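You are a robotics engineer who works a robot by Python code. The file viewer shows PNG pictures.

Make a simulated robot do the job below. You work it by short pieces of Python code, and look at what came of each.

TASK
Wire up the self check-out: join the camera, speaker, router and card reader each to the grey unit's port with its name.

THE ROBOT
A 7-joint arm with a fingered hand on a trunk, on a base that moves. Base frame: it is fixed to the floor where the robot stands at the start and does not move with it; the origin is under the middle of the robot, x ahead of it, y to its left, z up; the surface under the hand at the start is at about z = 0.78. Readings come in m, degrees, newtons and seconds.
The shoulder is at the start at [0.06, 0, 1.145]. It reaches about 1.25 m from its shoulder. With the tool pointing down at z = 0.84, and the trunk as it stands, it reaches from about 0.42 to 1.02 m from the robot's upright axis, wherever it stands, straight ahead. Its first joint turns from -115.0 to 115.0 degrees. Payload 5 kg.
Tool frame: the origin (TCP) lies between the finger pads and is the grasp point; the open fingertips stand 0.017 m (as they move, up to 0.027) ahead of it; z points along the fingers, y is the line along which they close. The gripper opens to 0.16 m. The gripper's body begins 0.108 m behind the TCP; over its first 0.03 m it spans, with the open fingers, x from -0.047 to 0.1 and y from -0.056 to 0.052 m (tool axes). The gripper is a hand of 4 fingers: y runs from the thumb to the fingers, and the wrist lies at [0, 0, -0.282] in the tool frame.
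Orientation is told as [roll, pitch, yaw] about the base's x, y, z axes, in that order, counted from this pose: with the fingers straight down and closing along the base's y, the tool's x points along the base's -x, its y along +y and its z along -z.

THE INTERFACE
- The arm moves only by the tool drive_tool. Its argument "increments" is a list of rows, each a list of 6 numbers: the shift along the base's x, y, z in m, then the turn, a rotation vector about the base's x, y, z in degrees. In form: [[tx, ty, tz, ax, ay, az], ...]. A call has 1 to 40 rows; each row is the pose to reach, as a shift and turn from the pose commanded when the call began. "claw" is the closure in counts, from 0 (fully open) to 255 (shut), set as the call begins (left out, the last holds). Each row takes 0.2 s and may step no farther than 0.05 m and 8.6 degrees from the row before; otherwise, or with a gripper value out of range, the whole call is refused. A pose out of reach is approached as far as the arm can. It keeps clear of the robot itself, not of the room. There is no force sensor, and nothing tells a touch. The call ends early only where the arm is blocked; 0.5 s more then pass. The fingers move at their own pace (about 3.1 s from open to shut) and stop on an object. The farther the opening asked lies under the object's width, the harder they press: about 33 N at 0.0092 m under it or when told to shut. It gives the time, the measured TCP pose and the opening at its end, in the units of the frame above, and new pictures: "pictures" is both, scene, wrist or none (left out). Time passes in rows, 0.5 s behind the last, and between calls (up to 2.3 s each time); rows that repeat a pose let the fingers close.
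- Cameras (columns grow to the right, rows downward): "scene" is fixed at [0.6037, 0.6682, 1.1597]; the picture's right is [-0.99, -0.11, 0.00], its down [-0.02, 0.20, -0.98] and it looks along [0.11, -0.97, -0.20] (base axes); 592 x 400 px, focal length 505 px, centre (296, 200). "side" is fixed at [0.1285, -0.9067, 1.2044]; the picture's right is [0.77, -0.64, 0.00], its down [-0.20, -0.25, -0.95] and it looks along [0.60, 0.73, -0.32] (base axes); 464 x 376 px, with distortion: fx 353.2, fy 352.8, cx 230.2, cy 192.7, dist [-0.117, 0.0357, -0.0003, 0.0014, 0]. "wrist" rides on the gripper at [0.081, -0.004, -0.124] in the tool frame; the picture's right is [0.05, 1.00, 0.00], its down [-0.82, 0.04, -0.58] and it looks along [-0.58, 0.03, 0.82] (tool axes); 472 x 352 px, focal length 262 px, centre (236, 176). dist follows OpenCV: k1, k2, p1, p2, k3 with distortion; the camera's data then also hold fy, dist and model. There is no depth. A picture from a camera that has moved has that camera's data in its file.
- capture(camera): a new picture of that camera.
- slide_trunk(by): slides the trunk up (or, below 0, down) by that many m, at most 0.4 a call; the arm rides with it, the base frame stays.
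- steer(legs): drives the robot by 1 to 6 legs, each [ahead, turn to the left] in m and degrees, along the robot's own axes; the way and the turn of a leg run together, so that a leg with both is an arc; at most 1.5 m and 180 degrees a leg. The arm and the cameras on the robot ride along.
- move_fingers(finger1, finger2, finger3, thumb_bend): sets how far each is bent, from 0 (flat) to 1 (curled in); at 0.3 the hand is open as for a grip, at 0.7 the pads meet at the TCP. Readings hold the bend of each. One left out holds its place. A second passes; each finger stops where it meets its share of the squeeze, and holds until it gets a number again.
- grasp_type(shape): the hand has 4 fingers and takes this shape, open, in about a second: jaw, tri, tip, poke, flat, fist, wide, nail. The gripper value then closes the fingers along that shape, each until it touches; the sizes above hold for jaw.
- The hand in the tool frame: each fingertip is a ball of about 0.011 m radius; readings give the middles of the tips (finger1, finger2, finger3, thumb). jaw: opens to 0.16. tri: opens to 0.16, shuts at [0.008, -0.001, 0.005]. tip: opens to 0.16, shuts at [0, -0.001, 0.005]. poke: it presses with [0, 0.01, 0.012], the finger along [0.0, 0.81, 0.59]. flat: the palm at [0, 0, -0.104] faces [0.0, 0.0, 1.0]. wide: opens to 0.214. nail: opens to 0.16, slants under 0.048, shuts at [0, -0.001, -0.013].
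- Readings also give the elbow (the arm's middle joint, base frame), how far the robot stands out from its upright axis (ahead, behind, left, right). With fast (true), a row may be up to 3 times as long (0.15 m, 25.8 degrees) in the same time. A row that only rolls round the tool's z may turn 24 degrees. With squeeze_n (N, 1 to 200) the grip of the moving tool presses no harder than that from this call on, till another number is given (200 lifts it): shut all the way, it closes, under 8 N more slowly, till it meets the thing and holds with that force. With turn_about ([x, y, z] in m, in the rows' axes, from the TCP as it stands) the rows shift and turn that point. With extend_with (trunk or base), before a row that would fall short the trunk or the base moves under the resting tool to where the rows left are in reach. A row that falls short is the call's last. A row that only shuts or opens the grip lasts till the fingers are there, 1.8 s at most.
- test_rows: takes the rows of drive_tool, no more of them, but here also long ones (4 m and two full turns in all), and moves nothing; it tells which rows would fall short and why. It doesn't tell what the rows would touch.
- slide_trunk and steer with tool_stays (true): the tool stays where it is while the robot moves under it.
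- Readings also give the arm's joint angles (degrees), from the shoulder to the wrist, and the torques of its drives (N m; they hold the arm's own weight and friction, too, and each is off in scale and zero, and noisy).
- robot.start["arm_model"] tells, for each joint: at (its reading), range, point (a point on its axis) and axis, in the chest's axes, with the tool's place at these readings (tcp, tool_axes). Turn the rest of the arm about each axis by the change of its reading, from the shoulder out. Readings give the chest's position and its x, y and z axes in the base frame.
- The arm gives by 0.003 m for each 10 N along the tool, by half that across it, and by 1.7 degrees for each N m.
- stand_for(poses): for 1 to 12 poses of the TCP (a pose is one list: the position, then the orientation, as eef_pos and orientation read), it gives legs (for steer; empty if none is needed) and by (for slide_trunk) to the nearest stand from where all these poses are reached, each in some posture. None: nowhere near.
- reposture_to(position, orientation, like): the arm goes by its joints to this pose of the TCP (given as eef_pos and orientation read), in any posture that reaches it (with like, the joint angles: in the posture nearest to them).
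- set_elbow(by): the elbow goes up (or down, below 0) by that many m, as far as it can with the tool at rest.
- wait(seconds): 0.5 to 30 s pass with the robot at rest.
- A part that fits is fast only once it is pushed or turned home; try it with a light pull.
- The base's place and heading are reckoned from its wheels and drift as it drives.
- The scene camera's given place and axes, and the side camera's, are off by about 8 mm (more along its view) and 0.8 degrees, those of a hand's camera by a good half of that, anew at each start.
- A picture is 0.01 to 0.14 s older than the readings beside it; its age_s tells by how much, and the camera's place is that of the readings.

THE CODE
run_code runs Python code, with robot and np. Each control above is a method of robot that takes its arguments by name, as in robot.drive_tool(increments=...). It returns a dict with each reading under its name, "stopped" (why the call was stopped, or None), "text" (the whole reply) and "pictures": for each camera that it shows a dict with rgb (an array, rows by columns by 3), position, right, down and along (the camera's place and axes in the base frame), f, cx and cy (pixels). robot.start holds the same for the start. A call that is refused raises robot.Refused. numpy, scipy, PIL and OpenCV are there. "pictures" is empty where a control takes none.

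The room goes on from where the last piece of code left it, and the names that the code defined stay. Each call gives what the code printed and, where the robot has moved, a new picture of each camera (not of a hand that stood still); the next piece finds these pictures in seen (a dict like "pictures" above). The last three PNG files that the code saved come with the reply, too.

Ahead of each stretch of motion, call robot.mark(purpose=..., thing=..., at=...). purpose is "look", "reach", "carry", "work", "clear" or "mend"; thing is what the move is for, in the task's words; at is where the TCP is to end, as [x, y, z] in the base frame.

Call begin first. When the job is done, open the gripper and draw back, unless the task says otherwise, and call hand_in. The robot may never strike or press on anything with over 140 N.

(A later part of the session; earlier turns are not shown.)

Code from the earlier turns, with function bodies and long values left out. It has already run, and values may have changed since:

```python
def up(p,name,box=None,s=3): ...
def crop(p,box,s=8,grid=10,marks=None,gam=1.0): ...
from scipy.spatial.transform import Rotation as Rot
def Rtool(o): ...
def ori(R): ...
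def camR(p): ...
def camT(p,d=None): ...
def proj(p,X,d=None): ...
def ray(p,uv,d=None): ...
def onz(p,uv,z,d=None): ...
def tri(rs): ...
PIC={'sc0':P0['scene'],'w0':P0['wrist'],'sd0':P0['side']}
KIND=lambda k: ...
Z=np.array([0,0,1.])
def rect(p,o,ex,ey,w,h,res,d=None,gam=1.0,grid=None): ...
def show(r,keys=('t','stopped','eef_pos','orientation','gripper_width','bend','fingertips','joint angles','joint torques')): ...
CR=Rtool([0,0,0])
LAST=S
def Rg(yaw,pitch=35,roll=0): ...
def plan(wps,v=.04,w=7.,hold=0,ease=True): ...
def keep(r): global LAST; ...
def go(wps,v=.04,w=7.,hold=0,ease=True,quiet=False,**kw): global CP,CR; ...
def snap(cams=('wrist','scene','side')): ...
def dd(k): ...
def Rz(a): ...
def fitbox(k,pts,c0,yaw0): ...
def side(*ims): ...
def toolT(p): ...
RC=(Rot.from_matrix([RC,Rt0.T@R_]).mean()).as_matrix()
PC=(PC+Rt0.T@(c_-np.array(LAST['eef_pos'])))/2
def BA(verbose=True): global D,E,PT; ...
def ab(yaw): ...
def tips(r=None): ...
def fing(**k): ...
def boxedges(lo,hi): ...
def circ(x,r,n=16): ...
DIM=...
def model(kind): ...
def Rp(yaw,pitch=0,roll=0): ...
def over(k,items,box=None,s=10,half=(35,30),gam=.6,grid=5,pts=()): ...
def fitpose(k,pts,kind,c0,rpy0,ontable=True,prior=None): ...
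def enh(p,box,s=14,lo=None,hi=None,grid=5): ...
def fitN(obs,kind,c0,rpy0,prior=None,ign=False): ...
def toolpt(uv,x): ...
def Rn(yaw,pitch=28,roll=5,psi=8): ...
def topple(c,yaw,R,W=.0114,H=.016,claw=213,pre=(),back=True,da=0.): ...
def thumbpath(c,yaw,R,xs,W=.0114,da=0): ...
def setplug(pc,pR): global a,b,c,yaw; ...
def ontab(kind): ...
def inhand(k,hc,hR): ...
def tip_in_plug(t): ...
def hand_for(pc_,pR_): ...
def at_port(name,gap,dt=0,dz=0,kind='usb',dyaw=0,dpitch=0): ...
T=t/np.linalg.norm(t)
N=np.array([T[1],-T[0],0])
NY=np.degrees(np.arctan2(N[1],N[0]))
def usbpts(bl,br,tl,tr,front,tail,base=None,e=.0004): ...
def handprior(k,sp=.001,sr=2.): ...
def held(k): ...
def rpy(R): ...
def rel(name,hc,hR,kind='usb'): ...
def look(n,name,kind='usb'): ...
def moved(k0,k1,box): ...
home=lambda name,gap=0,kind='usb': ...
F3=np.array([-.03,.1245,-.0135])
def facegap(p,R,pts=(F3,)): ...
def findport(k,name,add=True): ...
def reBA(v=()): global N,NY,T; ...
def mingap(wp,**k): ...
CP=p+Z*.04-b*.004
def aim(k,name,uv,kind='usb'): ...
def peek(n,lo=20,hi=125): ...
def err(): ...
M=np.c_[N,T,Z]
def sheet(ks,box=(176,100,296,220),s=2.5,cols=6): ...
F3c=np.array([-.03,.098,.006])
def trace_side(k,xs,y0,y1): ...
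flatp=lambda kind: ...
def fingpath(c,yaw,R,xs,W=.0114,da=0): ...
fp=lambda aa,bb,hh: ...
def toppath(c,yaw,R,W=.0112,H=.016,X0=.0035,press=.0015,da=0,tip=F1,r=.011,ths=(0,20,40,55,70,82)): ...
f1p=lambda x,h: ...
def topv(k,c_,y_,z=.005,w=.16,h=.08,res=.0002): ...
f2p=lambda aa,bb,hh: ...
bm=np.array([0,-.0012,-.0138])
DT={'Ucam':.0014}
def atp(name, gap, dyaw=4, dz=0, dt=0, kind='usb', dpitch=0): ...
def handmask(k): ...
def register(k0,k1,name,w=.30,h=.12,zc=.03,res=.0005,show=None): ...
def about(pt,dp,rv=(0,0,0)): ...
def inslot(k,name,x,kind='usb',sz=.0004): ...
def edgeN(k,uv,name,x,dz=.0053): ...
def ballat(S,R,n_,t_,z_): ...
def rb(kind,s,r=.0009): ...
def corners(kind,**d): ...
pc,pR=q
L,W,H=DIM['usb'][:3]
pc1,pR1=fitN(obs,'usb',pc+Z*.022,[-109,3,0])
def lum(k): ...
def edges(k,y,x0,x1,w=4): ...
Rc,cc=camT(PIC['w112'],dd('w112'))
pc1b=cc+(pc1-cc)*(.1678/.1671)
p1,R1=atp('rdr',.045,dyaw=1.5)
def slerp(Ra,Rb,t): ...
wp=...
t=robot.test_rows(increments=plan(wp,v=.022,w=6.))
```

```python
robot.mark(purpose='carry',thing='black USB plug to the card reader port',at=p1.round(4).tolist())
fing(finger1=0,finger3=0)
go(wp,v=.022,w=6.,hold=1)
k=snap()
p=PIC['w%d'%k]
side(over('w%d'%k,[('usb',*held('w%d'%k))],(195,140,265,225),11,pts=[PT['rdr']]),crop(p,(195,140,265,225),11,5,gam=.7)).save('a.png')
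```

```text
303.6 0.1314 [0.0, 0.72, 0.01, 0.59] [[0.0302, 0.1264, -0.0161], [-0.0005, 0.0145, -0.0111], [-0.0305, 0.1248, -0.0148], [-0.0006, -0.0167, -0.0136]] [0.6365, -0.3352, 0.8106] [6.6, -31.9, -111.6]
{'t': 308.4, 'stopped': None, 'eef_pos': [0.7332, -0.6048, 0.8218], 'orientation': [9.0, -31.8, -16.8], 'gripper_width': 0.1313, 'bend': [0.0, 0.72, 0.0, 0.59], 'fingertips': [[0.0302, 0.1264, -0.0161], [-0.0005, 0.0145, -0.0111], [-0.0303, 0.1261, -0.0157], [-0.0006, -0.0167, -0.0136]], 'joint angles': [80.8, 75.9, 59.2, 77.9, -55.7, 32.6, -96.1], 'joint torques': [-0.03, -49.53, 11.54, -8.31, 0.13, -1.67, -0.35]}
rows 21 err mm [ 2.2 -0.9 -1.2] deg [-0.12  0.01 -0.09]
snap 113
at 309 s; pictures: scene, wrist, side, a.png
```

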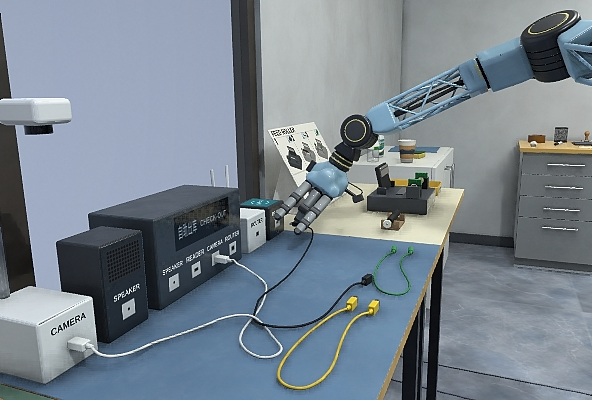

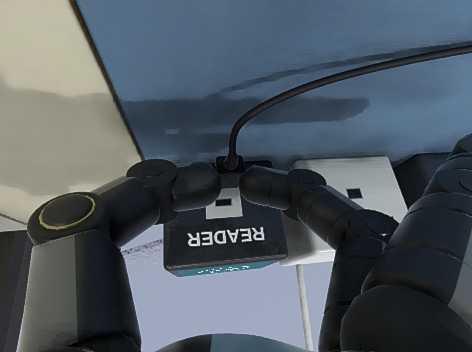

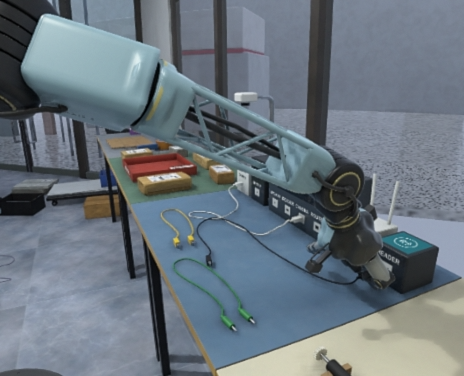

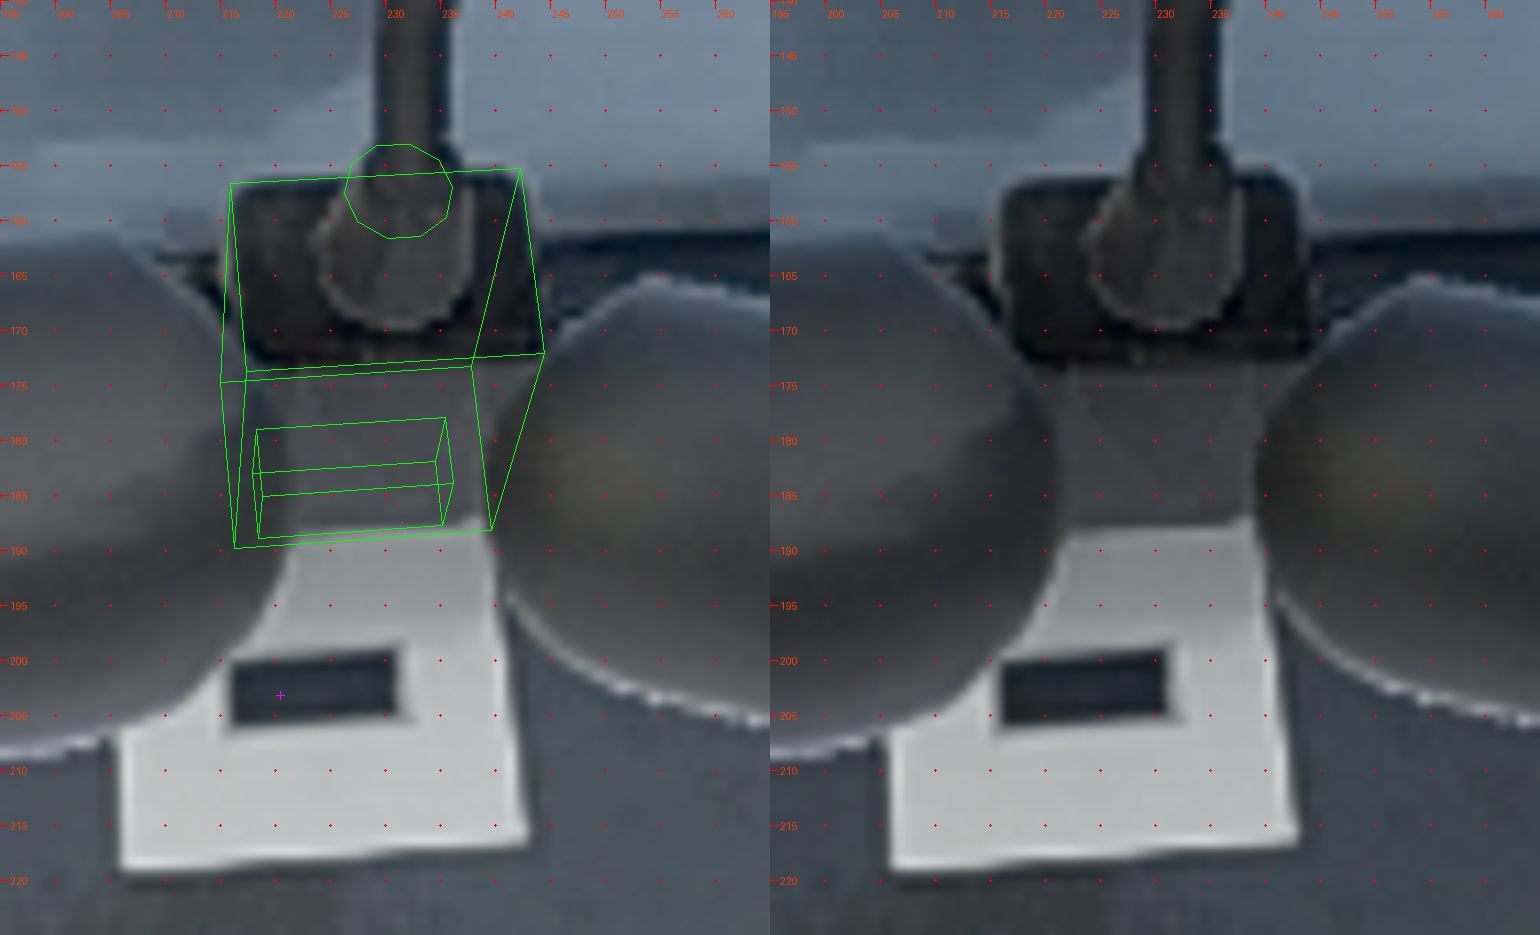

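```python
k='w113'
enh(PIC[k],(205,145,255,195),18,lo=5,hi=100).save('a.png')
obs={k:usbpts((215.9,157.0),(242.7,155.6),None,None,188.2,(232.0,155.6),base=(230.5,163.6))}
obs[k][('p',-L/2,0,H/2)]=(None,172.8)
hp=lambda c_,R_:handprior(k,.001,3.)(c_,R_)
c2,R2=fitN(obs,'usb',held(k)[0],rpy(held(k)[1]),prior=hp)
HC,HR=inhand(k,c2,R2);print(HC,rpy(HR));rel('rdr',c2,R2)
e=aim(k,'rdr',(223.5,202.5))
print(np.round(lum(k)[202,212:235]));print(np.round(lum(k)[195:210,223]))
print(LAST['elbow'])
```

```text
[  0.7397  -0.6056   0.8179 -15.6638  -0.8833  -0.5281] sd [0.9 0.4 0.4 1.4 0.8 1.4] [ 0.7 -0.1 -0.3 -0.1  0.3 -0.2  1.4 -0.1 -0.  -1.4  0.4  0.  -0.2  0.3 -0.4  0.1]
[-0.0051 -0.0011  0.0076] [-176.0431  -30.5181  169.7276]
tip to port N,T,Z mm [-37.4   1.8  -0.9] yaw,pitch,roll [ 0.4 -0.9 -0.5]
tip - slot N,T,Z mm [-37.4  -0.7  -0.5] slot - model [ 2.6 -0.4]
[ 64. 131. 162.  93.  20.  16.  20.  20.  20.  19.  21.  21.  21.  20.  19.  20.  19.  16.  25. 100. 146. 154. 150.]
[107. 116. 122. 116.  62.  15.  18.  21.  22.  18.  43. 142. 161. 153. 154.]
[0.1757, -0.4793, 1.2448]
at 309 s; pictures: a.png
```

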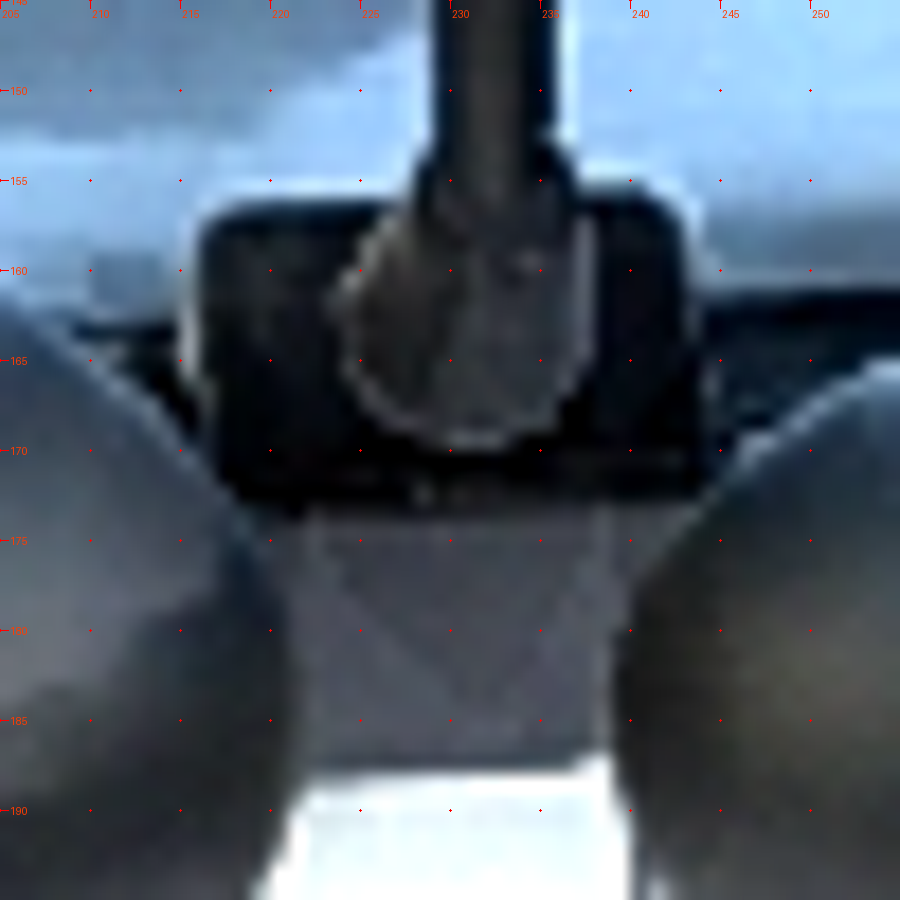

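```python
DT['rdr']=.0026
tipP=lambda k,kind='usb':(lambda hc,hR:hc+hR[:,0]*(DIM[kind][0]/2+DIM[kind][3]))(*held(k))
go([about(tipP('w113'),(34,.7,.5),(0,.5,0))],v=.012,hold=1);err()
k=snap()
kk='w%d'%k
x=register('w113',kk,'rdr',w=.36,h=.09,zc=.008)
def tipoff(kk,name,x,kind='usb',dz0=0):
    S=PT[name]+T*(DT.get(name,0)+x[0]*1e-3)+Z*(x[1]+dz0)*1e-3+N*x[2]*1e-3
    print('tip - slot N,T,Z',np.round((tipP(kk,kind)-S)@M*1e3,1));return S
S=tipoff(kk,'rdr',x,dz0=-.4)
side(over(kk,[('usb',*held(kk))],(195,140,265,225),11,pts=[S]),crop(PIC[kk],(195,140,265,225),11,5,gam=.7)).save('a.png')
```

```text
{'t': 310.2, 'stopped': None, 'eef_pos': [0.7633, -0.6128, 0.8237], 'orientation': [9.2, -31.4, -16.8], 'gripper_width': 0.1313, 'bend': [0.0, 0.72, 0.0, 0.59], 'fingertips': [[0.0302, 0.1264, -0.0161], [-0.0005, 0.0145, -0.0111], [-0.0303, 0.1261, -0.0157], [-0.0006, -0.0167, -0.0136]], 'joint angles': [77.2, 77.8, 59.9, 71.5, -54.3, 35.5, -97.9], 'joint torques': [0.1, -52.13, 12.1, -8.45, 0.2, -1.54, -0.45]}
rows 6 err mm [-0.6 -0.2 -0. ] deg [ 0.02 -0.13  0.01]
short by N,T,Z [0.6 0.3 0. ]
snap 114
face shift T,Z,N mm, roll,yaw [-1.56 -0.96 -0.38  0.05  0.03] corr 0.95 15273
tip - slot N,T,Z [-4.4  0.   0.7]
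at 311 s; pictures: scene, wrist, side, a.png
```

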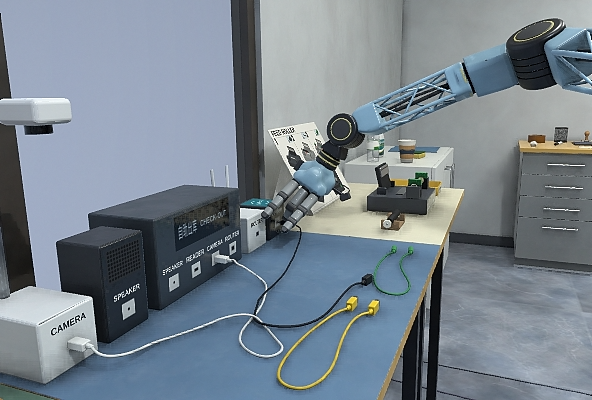

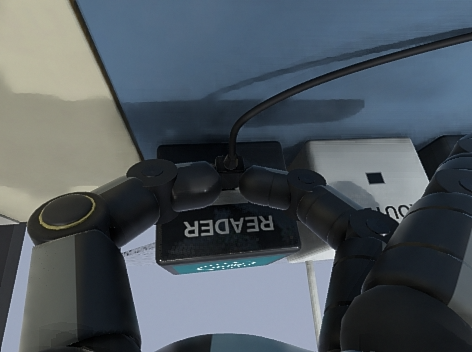

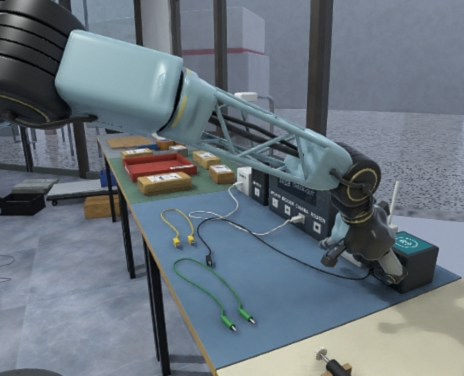

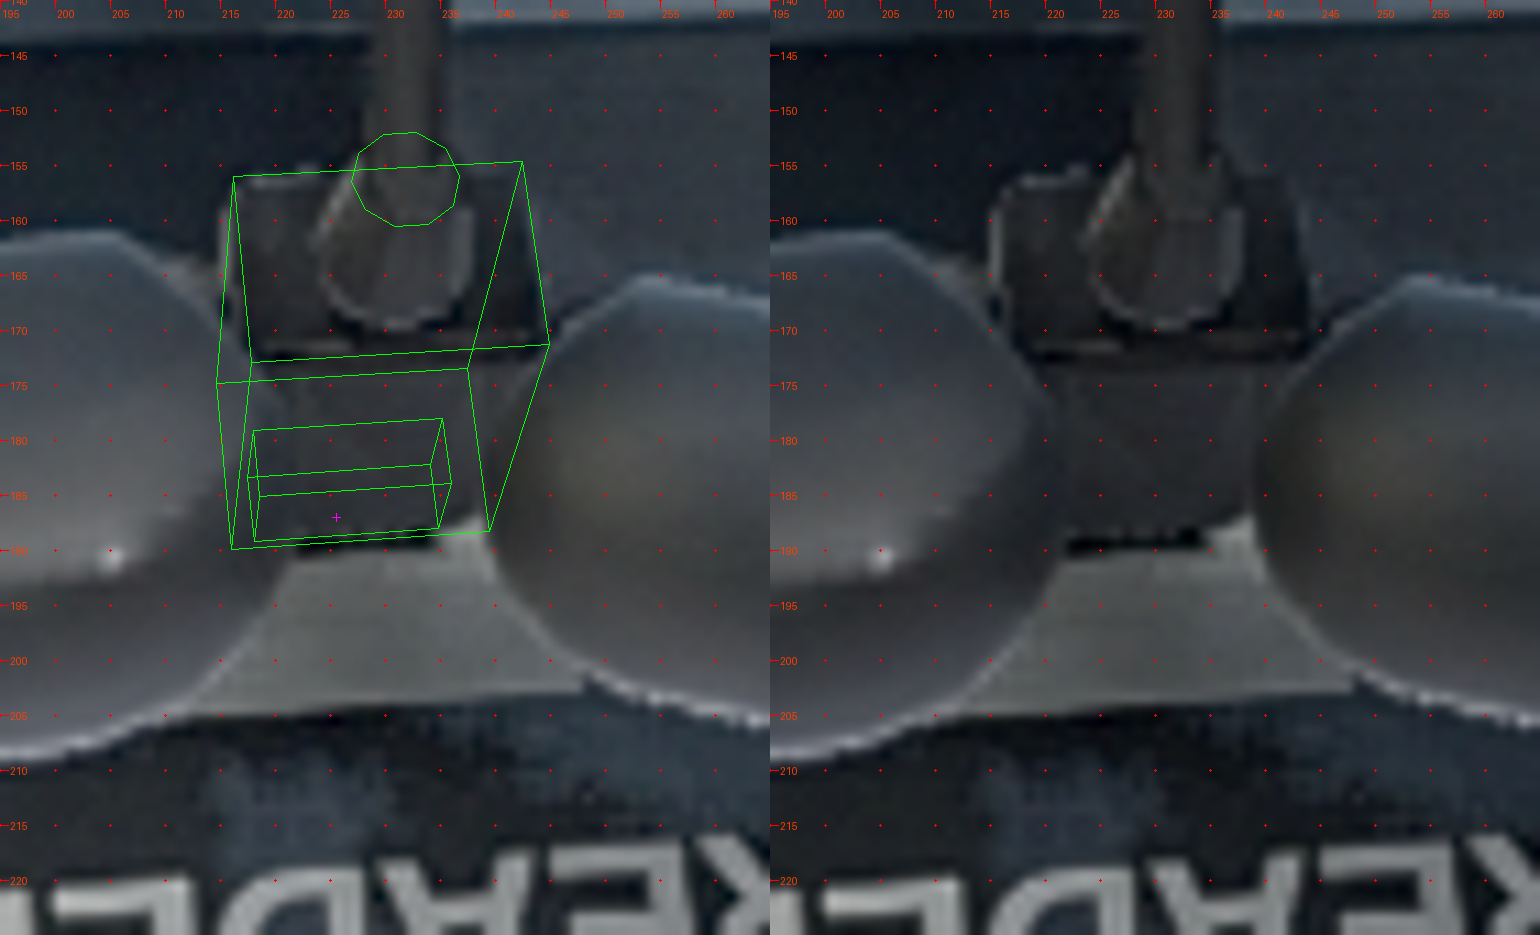

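```python
robot.mark(purpose='work',thing='press black USB plug into the card reader port',at=(CP+N*.012).round(4).tolist())
go([about(CP,(2.5,0,-.7)),about(CP,(7,0,-.7))],v=.002,hold=1);err()
k=snap(('wrist',))
kk='w%d'%k
x=register('w113',kk,'rdr',w=.36,h=.09,zc=.008)
S=tipoff(kk,'rdr',x,dz0=-.4)
side(over(kk,[('usb',*held(kk))],(195,140,265,225),11,pts=[S]),crop(PIC[kk],(195,140,265,225),11,5,gam=.6)).save('a.png')
```

```text
{'t': 312.0, 'stopped': None, 'eef_pos': [0.77, -0.6151, 0.8225], 'orientation': [9.1, -31.4, -16.8], 'gripper_width': 0.1311, 'bend': [0.0, 0.72, 0.0, 0.59], 'fingertips': [[0.0302, 0.1264, -0.0161], [-0.0005, 0.0145, -0.0111], [-0.0303, 0.1261, -0.0157], [-0.0006, -0.0167, -0.0136]], 'joint angles': [76.5, 78.2, 60.0, 70.2, -54.0, 36.1, -98.4], 'joint torques': [-0.92, -50.95, 11.75, -9.36, 0.28, -2.61, -0.41]}
rows 7 err mm [-0.7 -0.5 -0.5] deg [-0.06 -0.11 -0.04]
short by N,T,Z [0.5 0.7 0.5]
snap 115
face shift T,Z,N mm, roll,yaw [-0.25  0.24  0.79 -0.03  0.05] corr 0.93 13666
tip - slot N,T,Z [ 1.7 -0.8 -0.2]
at 312 s; pictures: scene, wrist, side, a.png
```

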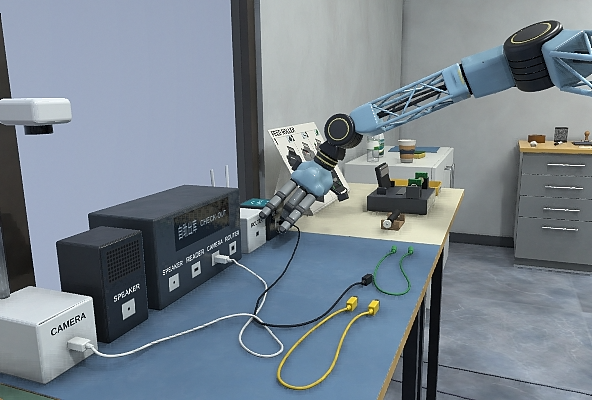

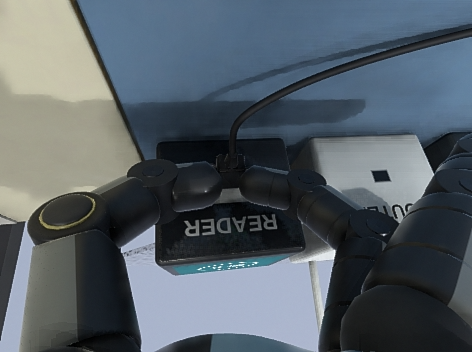

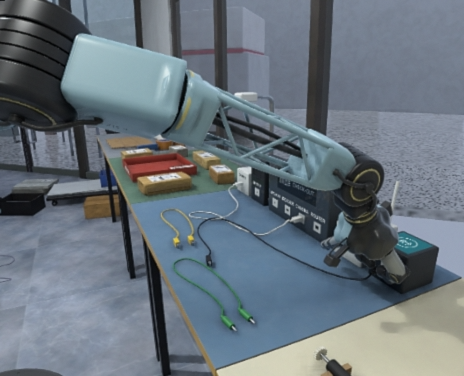

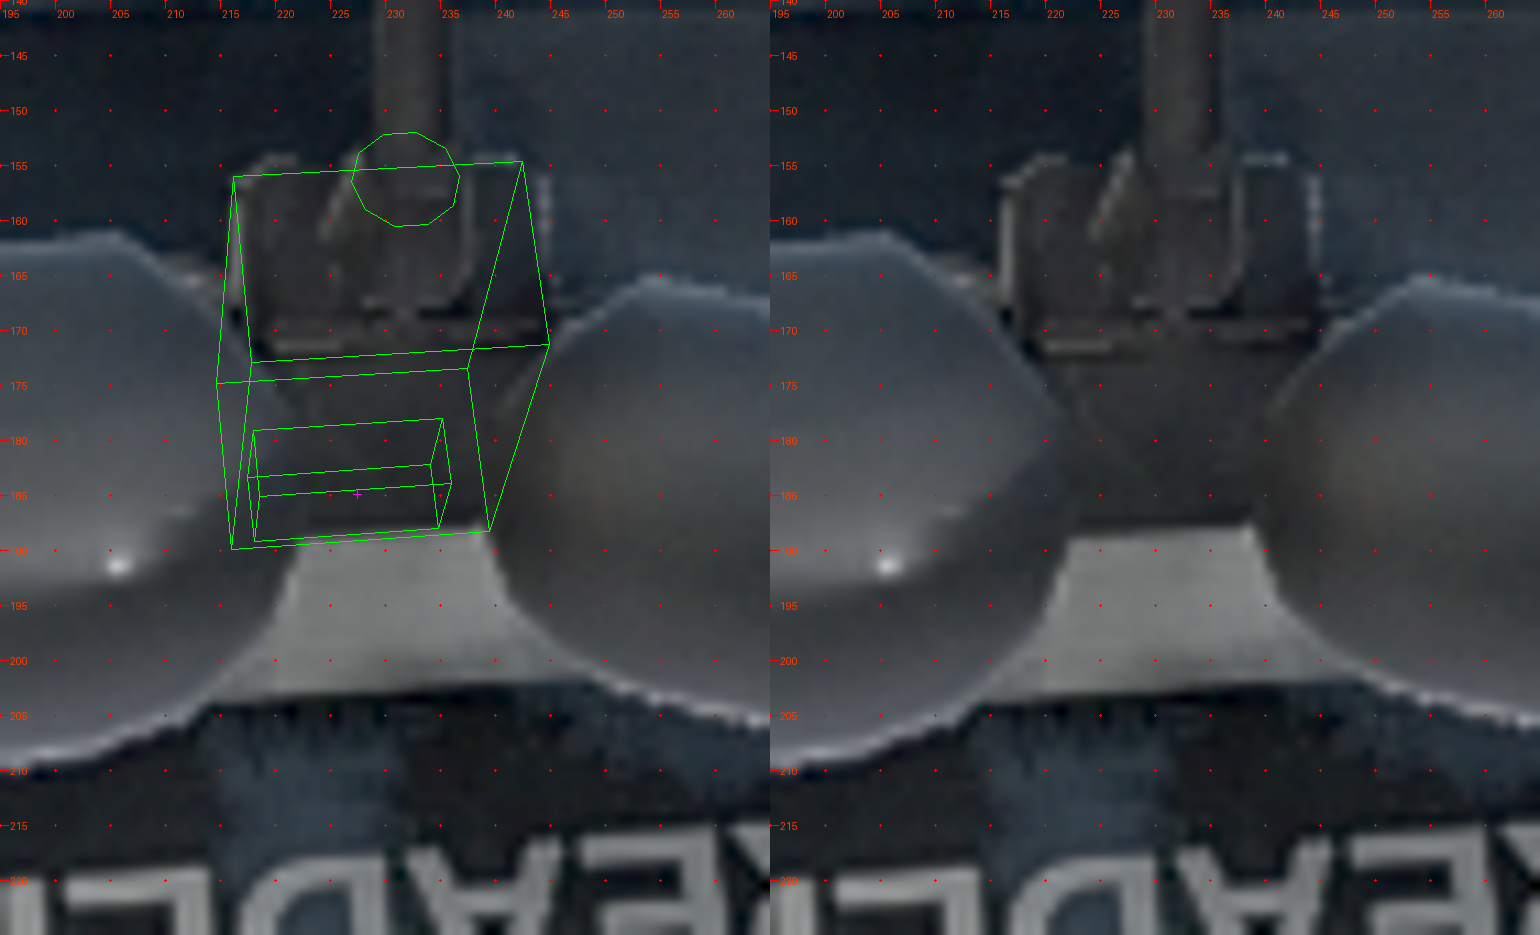

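```python
go([about(CP,(0,.8,1.2))],hold=0,quiet=True)
go([about(CP,(5,0,0))],v=.006,ease=False,hold=1);err()
k=snap(('wrist','side'))
kk='w%d'%k
x=register('w113',kk,'rdr',w=.36,h=.09,zc=.008)
S=tipoff(kk,'rdr',x,dz0=-.4)
side(over(kk,[('usb',*held(kk))],(195,140,265,225),11,pts=[S]),enh(PIC[kk],(195,140,265,225),11,lo=0,hi=50)).save('a.png')
print(facegap(np.array(LAST['eef_pos']),CR))
```

```text
{'t': 313.7, 'stopped': None, 'eef_pos': [0.7757, -0.6153, 0.8255], 'orientation': [8.9, -31.1, -17.0], 'gripper_width': 0.1312, 'bend': [0.0, 0.72, 0.0, 0.59], 'fingertips': [[0.0302, 0.1264, -0.0161], [-0.0005, 0.0163, -0.0115], [-0.0303, 0.1261, -0.0157], [-0.0006, -0.0167, -0.0136]], 'joint angles': [76.0, 78.4, 60.1, 69.3, -53.8, 36.5, -98.6], 'joint torques': [-1.68, -51.09, 11.85, -8.09, 0.4, -2.2, -0.43]}
rows 2 err mm [ 0.  -0.1  1.3] deg [-0.13  0.23 -0.34]
short by N,T,Z [-0.   0.1 -1.3]
snap 116
face shift T,Z,N mm, roll,yaw [-0.97  0.82  0.63 -0.12  0.04] corr 0.9 11948
tip - slot N,T,Z [6.9 0.1 1.4]
[0.011]
at 314 s; pictures: scene, wrist, side, a.png
```

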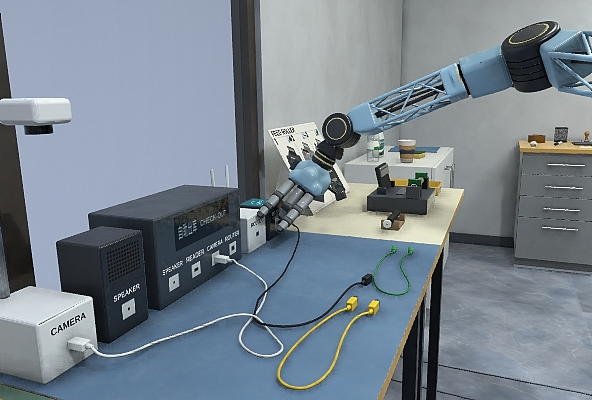

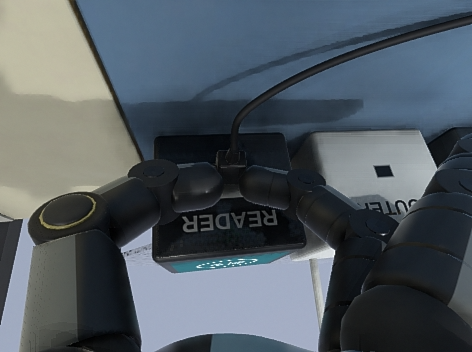

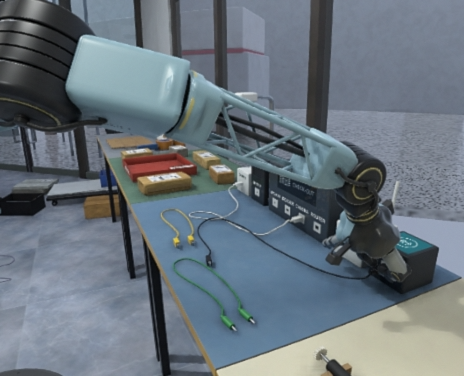

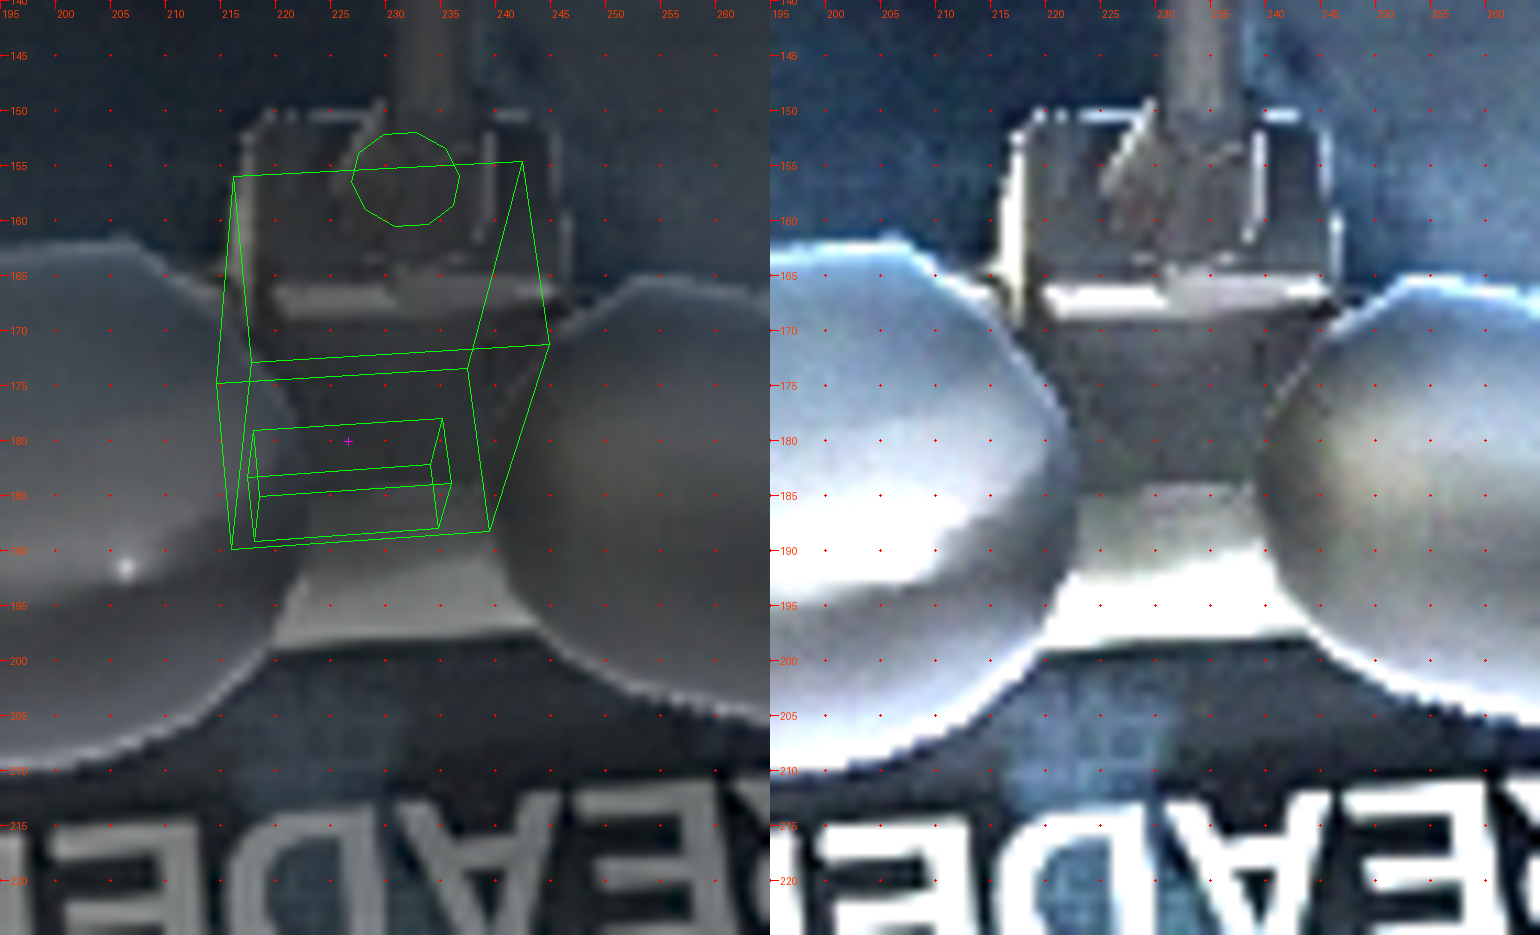

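```python
xs={}
for kk,uv in(('w114',(229,188.2)),('w115',(230,188.3)),('w116',(231,184.2))):
    x=register('w113',kk,'rdr',w=.36,h=.09,zc=.008);x[1]-=.4;xs[kk]=x;print(edgeN(kk,uv,'rdr',x))
kk='w116';S,pr=inslot(kk,'rdr',xs[kk])
obs={kk:usbpts((217.6,151.2),(245.0,150.0),None,None,184.2,(234.2,149.8),base=(232.3,157.8))}
obs[kk][('p',-L/2,0,H/2)]=(None,166.7)
c3,R3=fitN(obs,'usb',held(kk)[0],rpy(held(kk)[1]),prior=pr)
print('housing front - slot',np.round((c3+R3[:,0]*L/2-S)@M*1e3,1),np.round(rpy(Rz(-NY)@R3),1))
Rt,pt=toolT(PIC[kk]);print('ball mid in plug',(pt+Rt@bm-c3)@R3*1e3)
print(lum(kk)[178:202,230].round())
u=np.round(proj(PIC['sd116'],PT['rdr'],dd('sd116'))).astype(int)
crop(PIC['sd116'],(u[0]-70,u[1]-50,u[0]+30,u[1]+30),10,10,gam=.6).save('a.png')
v=np.round(proj(PIC['sc110'],PT['rtr'],dd('sc110'))).astype(int)
crop(seen['scene'],(v[0]-30,v[1]-45,v[0]+60,v[1]+25),11,10,gam=.7).save('b.png')
```

```text
face shift T,Z,N mm, roll,yaw [-1.56 -0.96 -0.38  0.05  0.03] corr 0.95 15273
[-11.    1.    5.3]
face shift T,Z,N mm, roll,yaw [-0.25  0.24  0.79 -0.03  0.05] corr 0.93 13666
[-7.   0.6  5.3]
face shift T,Z,N mm, roll,yaw [-0.97  0.82  0.63 -0.12  0.04] corr 0.9 11948
[-5.2  2.   5.3]
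[  0.7787  -0.6165   0.8194 -17.0825  -0.8376  -0.4021] sd [1.2 0.3 0.5 0.7 0.9 1.5] [ 0.4 -0.4 -0.9  0.1 -0.2  0.2  0.5  0.1  0.2 -0.4  0.2  0.3]
housing front - slot [-5.1  0.2  0.1] [-1.  -0.8 -0.4]
ball mid in plug [-10.5582  -3.9711  16.8514]
[16. 16. 16. 14. 15. 15. 26. 29. 26. 31. 29. 33. 35. 38. 51. 62. 70. 73. 79. 86. 18. 10. 17. 17.]
at 314 s; pictures: a.png, b.png
```

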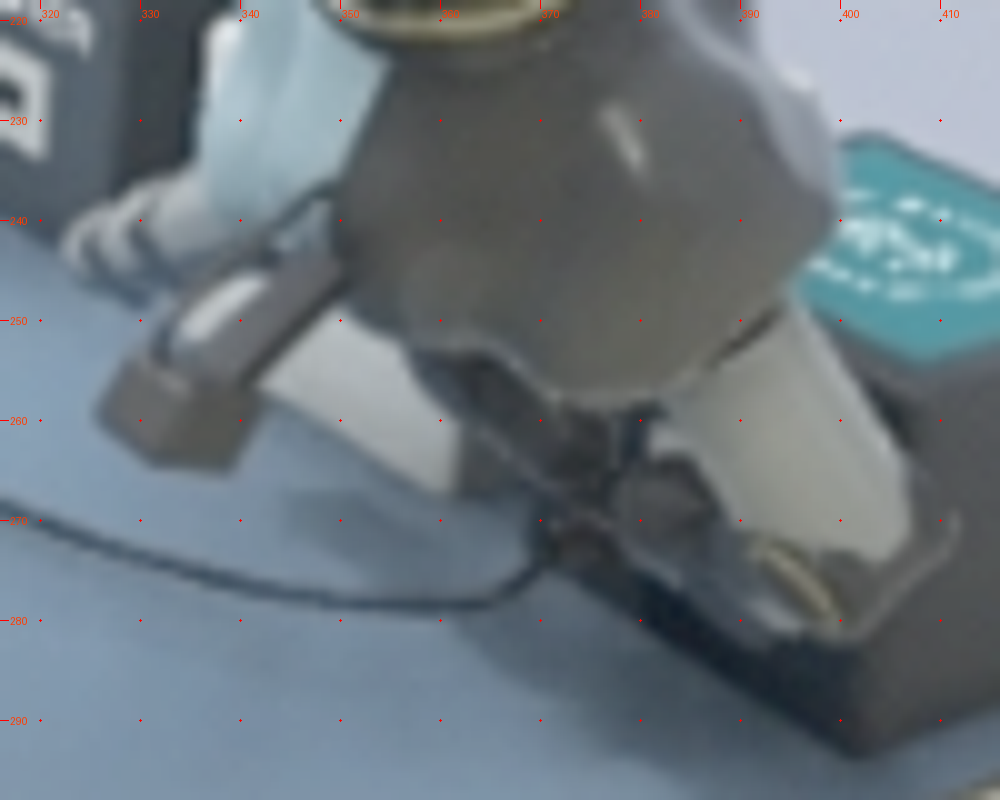

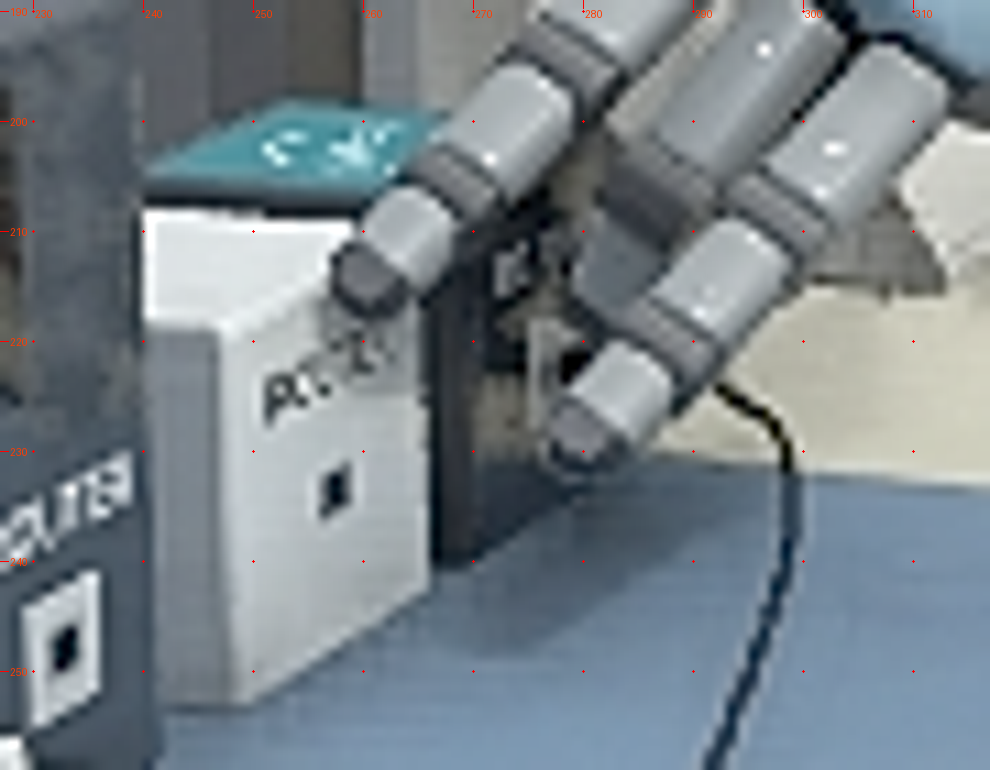

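```python
go([about(CP,(0,0,-.5),(0,0,3.5))],w=2,quiet=True)
go([about(CP,(4.5,0,-.3))],v=.006,ease=False,hold=1);err()
k=snap(('wrist',))
kk='w%d'%k
x=register('w113',kk,'rdr',w=.36,h=.09,zc=.008);x[1]-=.4;xs[kk]=x
side(crop(PIC[kk],(195,135,265,220),11,5,gam=.6),enh(PIC[kk],(195,135,265,220),11,lo=0,hi=50)).save('a.png')
print(facegap(np.array(LAST['eef_pos']),CR));print(lum(kk)[174:202,230].round())
```

```text
{'t': 315.6, 'stopped': None, 'eef_pos': [0.7791, -0.6183, 0.8249], 'orientation': [9.0, -31.2, -13.3], 'gripper_width': 0.1306, 'bend': [0.0, 0.72, 0.0, 0.87], 'fingertips': [[0.0302, 0.1264, -0.0161], [0.0005, 0.0162, -0.0105], [-0.0303, 0.1261, -0.0157], [-0.0004, -0.0149, -0.015]], 'joint angles': [75.8, 80.3, 62.4, 66.5, -52.6, 39.6, -104.6], 'joint torques': [-1.99, -51.35, 12.25, -7.72, 0.76, -1.99, -0.45]}
rows 2 err mm [-0.9 -1.9  1.5] deg [-0.09  0.1  -0.09]
short by N,T,Z [ 0.4  2.  -1.5]
snap 117
face shift T,Z,N mm, roll,yaw [-0.5  -0.15 -0.65 -0.09 -0.05] corr 0.86 12007
[0.015]
[13. 12. 11. 11. 10. 10. 10. 20. 14. 15. 16. 18. 17. 15. 15. 21. 23. 29. 32. 35. 46. 45. 11. 11. 11. 12. 14. 15.]
at 316 s; pictures: scene, wrist, side, a.png
```

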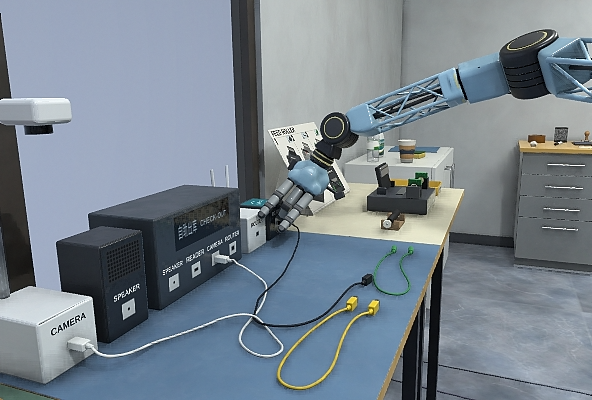

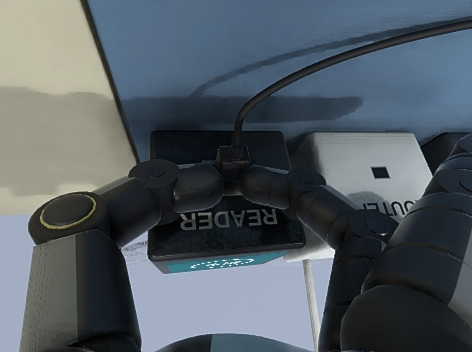

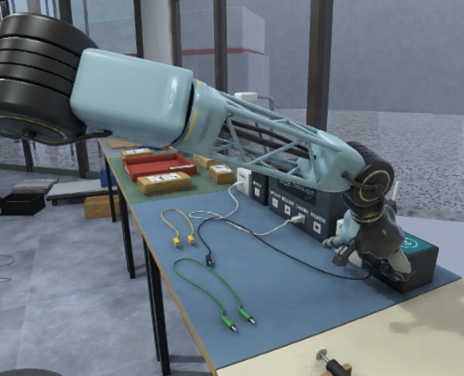

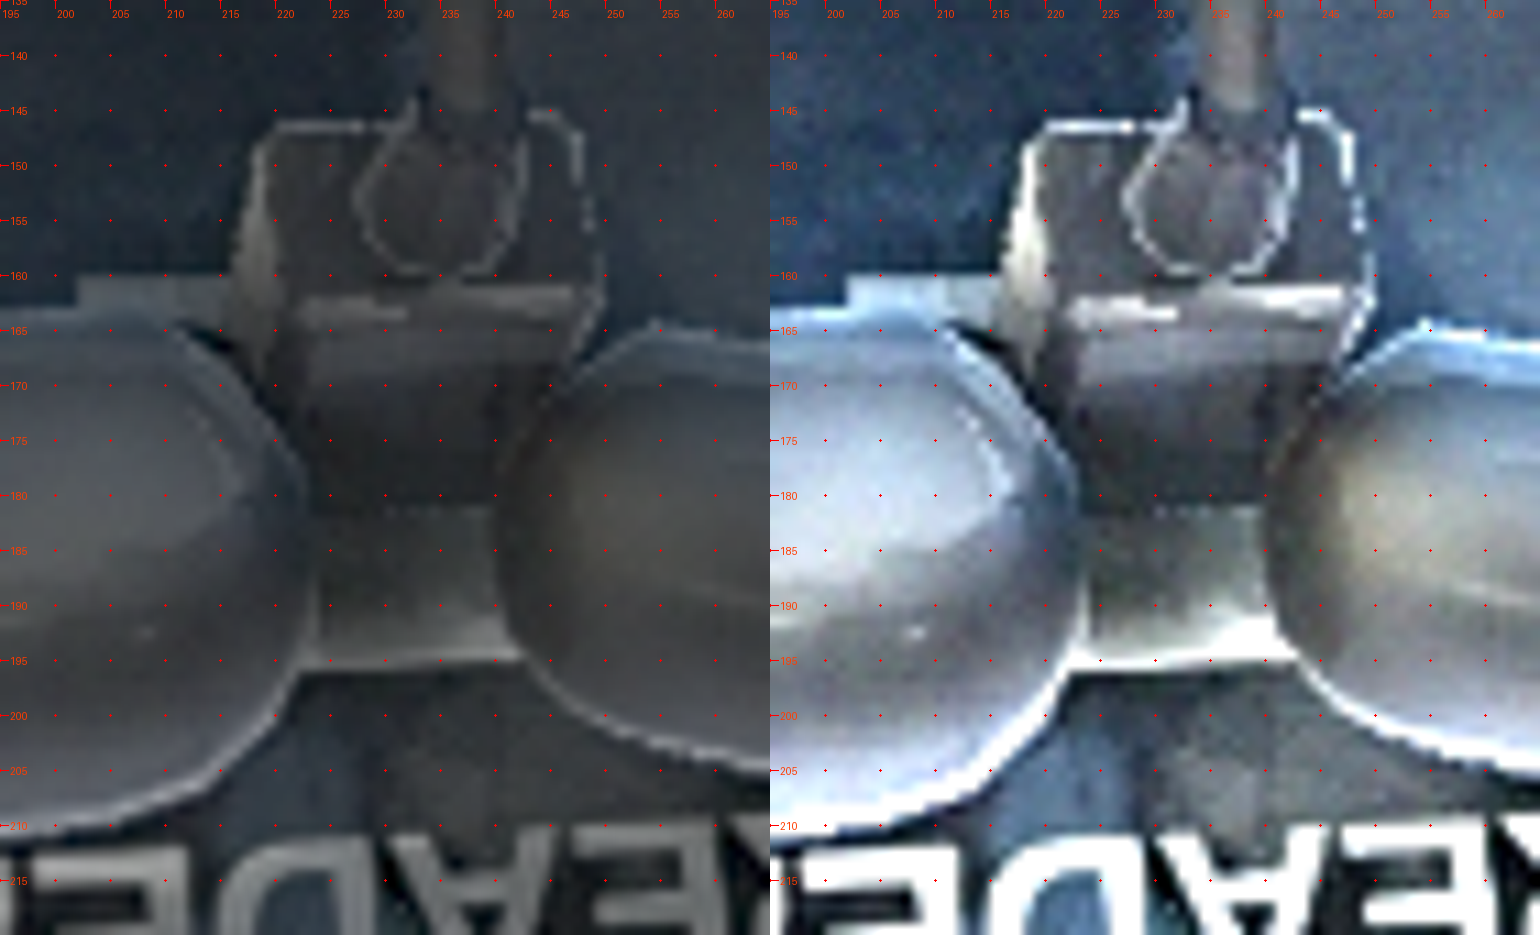

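```python
kk='w117';S,pr=inslot(kk,'rdr',xs[kk]);print(edgeN(kk,(231,181.0),'rdr',xs[kk]))
obs={kk:usbpts((219.0,146.9),(247.3,145.3),(220.3,163.6),(249.7,161.7),181.0,(236.8,144.6),base=(234.7,153.6))}
c3,R3=fitN(obs,'usb',held(kk)[0],rpy(held(kk)[1]),prior=pr)
print('housing front - slot',np.round((c3+R3[:,0]*L/2-S)@M*1e3,1),np.round(rpy(Rz(-NY)@R3),1))
Rt,pt=toolT(PIC[kk]);print('balls in plug',(pt+np.array(LAST['fingertips'])[[1,3]]@Rt.T-c3)@R3*1e3)
over(kk,[('usb',c3,R3)],(195,135,265,220),11,pts=[S]).save('a.png')
v=np.round(proj(PIC['sc110'],PT['rdr'],dd('sc110'))).astype(int)
PIC['sc117']=seen['scene'];PIC['sd117']=seen['side']
side(over('sc117',[('usb',c3,R3)],half=(22,18),s=18),crop(seen['scene'],(v[0]-15,v[1]-18,v[0]+29,v[1]+18),18,5,gam=.7)).save('b.png')
```

```text
[-5.7  2.   5.3]
[  0.7761  -0.6157   0.819  -15.3221   0.1814  -1.3025] sd [1.1 0.2 0.4 0.7 0.8 0.9] [-0.2 -1.3 -1.3  0.1  1.6 -0.8 -0.1  0.4 -0.5  0.2  1.4 -0.9 -0.1  0.7  0.9]
housing front - slot [-6.5  0.2  0.4] [ 0.8  0.2 -1.3]
balls in plug [[ -4.7694  13.5748  15.7418]
 [ -2.7211 -17.7884  15.0888]]
at 316 s; pictures: a.png, b.png
```

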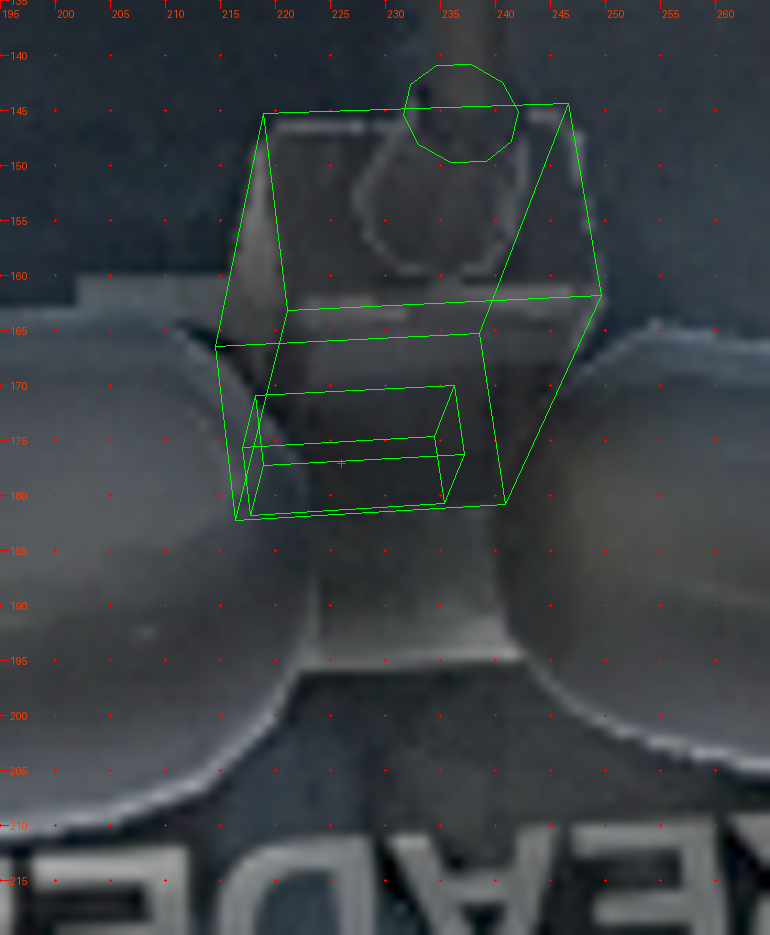

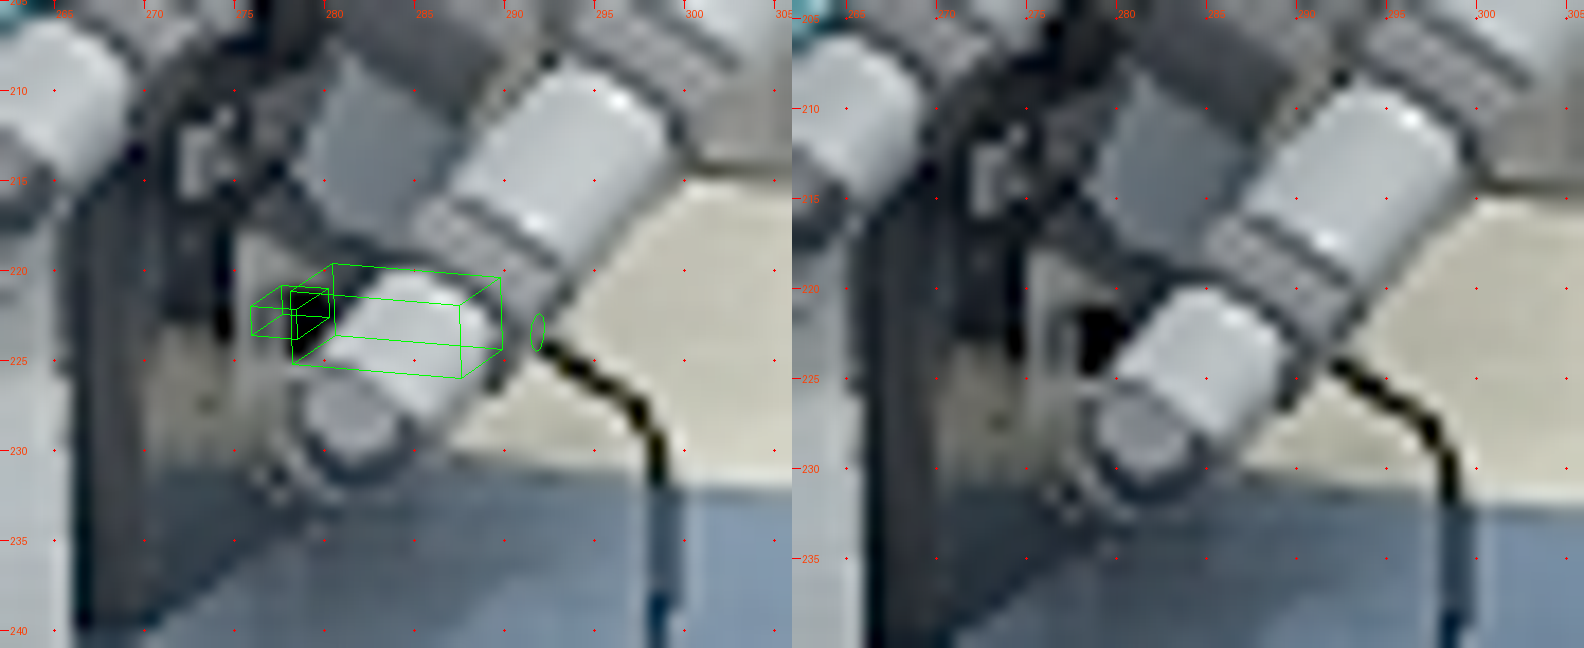

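```python
def plate(name,h=.0148):return [PT[name]+T*s*h+Z*t*h for s,t in((1,1),(1,-1),(-1,-1),(-1,1))]
ims=[]
for kk in('sc110','sc114','sc117'):
    ims.append(crop(PIC[kk],(268,212,292,236),22,2,gam=.7,marks=list(proj(PIC[kk],np.array(plate('rdr')+[PT['rdr']]),dd(kk)))))
side(*ims).save('a.png')
for kk in('sc110','sc114','sc117'):
    print(kk);print(lum(kk)[220:227,273:284].round().astype(int))
for g in (0,.004,.008,.012): print(g,proj(PIC['sc117'],PT['rdr']+T*.009-N*g,dd('sc117')))
```

```text
sc110
[[ 76  53 214 197 154 151 170  59  77  77  52]
 [ 76  53 223 134  31 136 182  58  78  78  51]
 [ 77  55 226  77  34 161 183  57  77  77  53]
 [ 77  54 208 120 159 196 181  57  78  78  53]
 [ 76  55 196 183 184 188 184  59  77  78  53]
 [ 77  55 192 184 191 168 110  68  78  75  52]
 [ 74  58 195 183 130  91  64  75  79  76  52]]
sc114
[[ 11  24  83  78  78  76  94  70  49  14  22]
 [ 20   6 105  71  34  70  51  18   0   4   4]
 [ 42  34 107  44  30  16  23  16   6   9   3]
 [ 49  43 115  64  83 103  76  25   5   7   0]
 [ 63  50 120  87 113  97  98  32   0   0  57]
 [ 66  55 127 108 113  91  70  54  66  65 147]
 [ 65  50 116 100  75  58  52  55  57  57  62]]
sc117
[[ 13   1  98  84  73  62  68  36  23  15 136]
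 [ 16   6  86  50  27   0   0  22  12 130 166]
 [ 12   0  81  36  57   1   1   1  98 167 154]
 [ 34   0  74  36  54   0   0  95 169 155 158]
 [ 51  32  81  56  67   0  42 165 170 162 163]
 [ 62  48  91  92  95 113  88  61  84 162 178]
 [ 67  58  92  83  76  40  86 106  97  81 145]]
0 [275.9127 222.7613]
0.004 [277.2816 222.8837]
0.008 [278.6534 223.0063]
0.012 [280.0283 223.1292]
at 316 s; pictures: a.png
```

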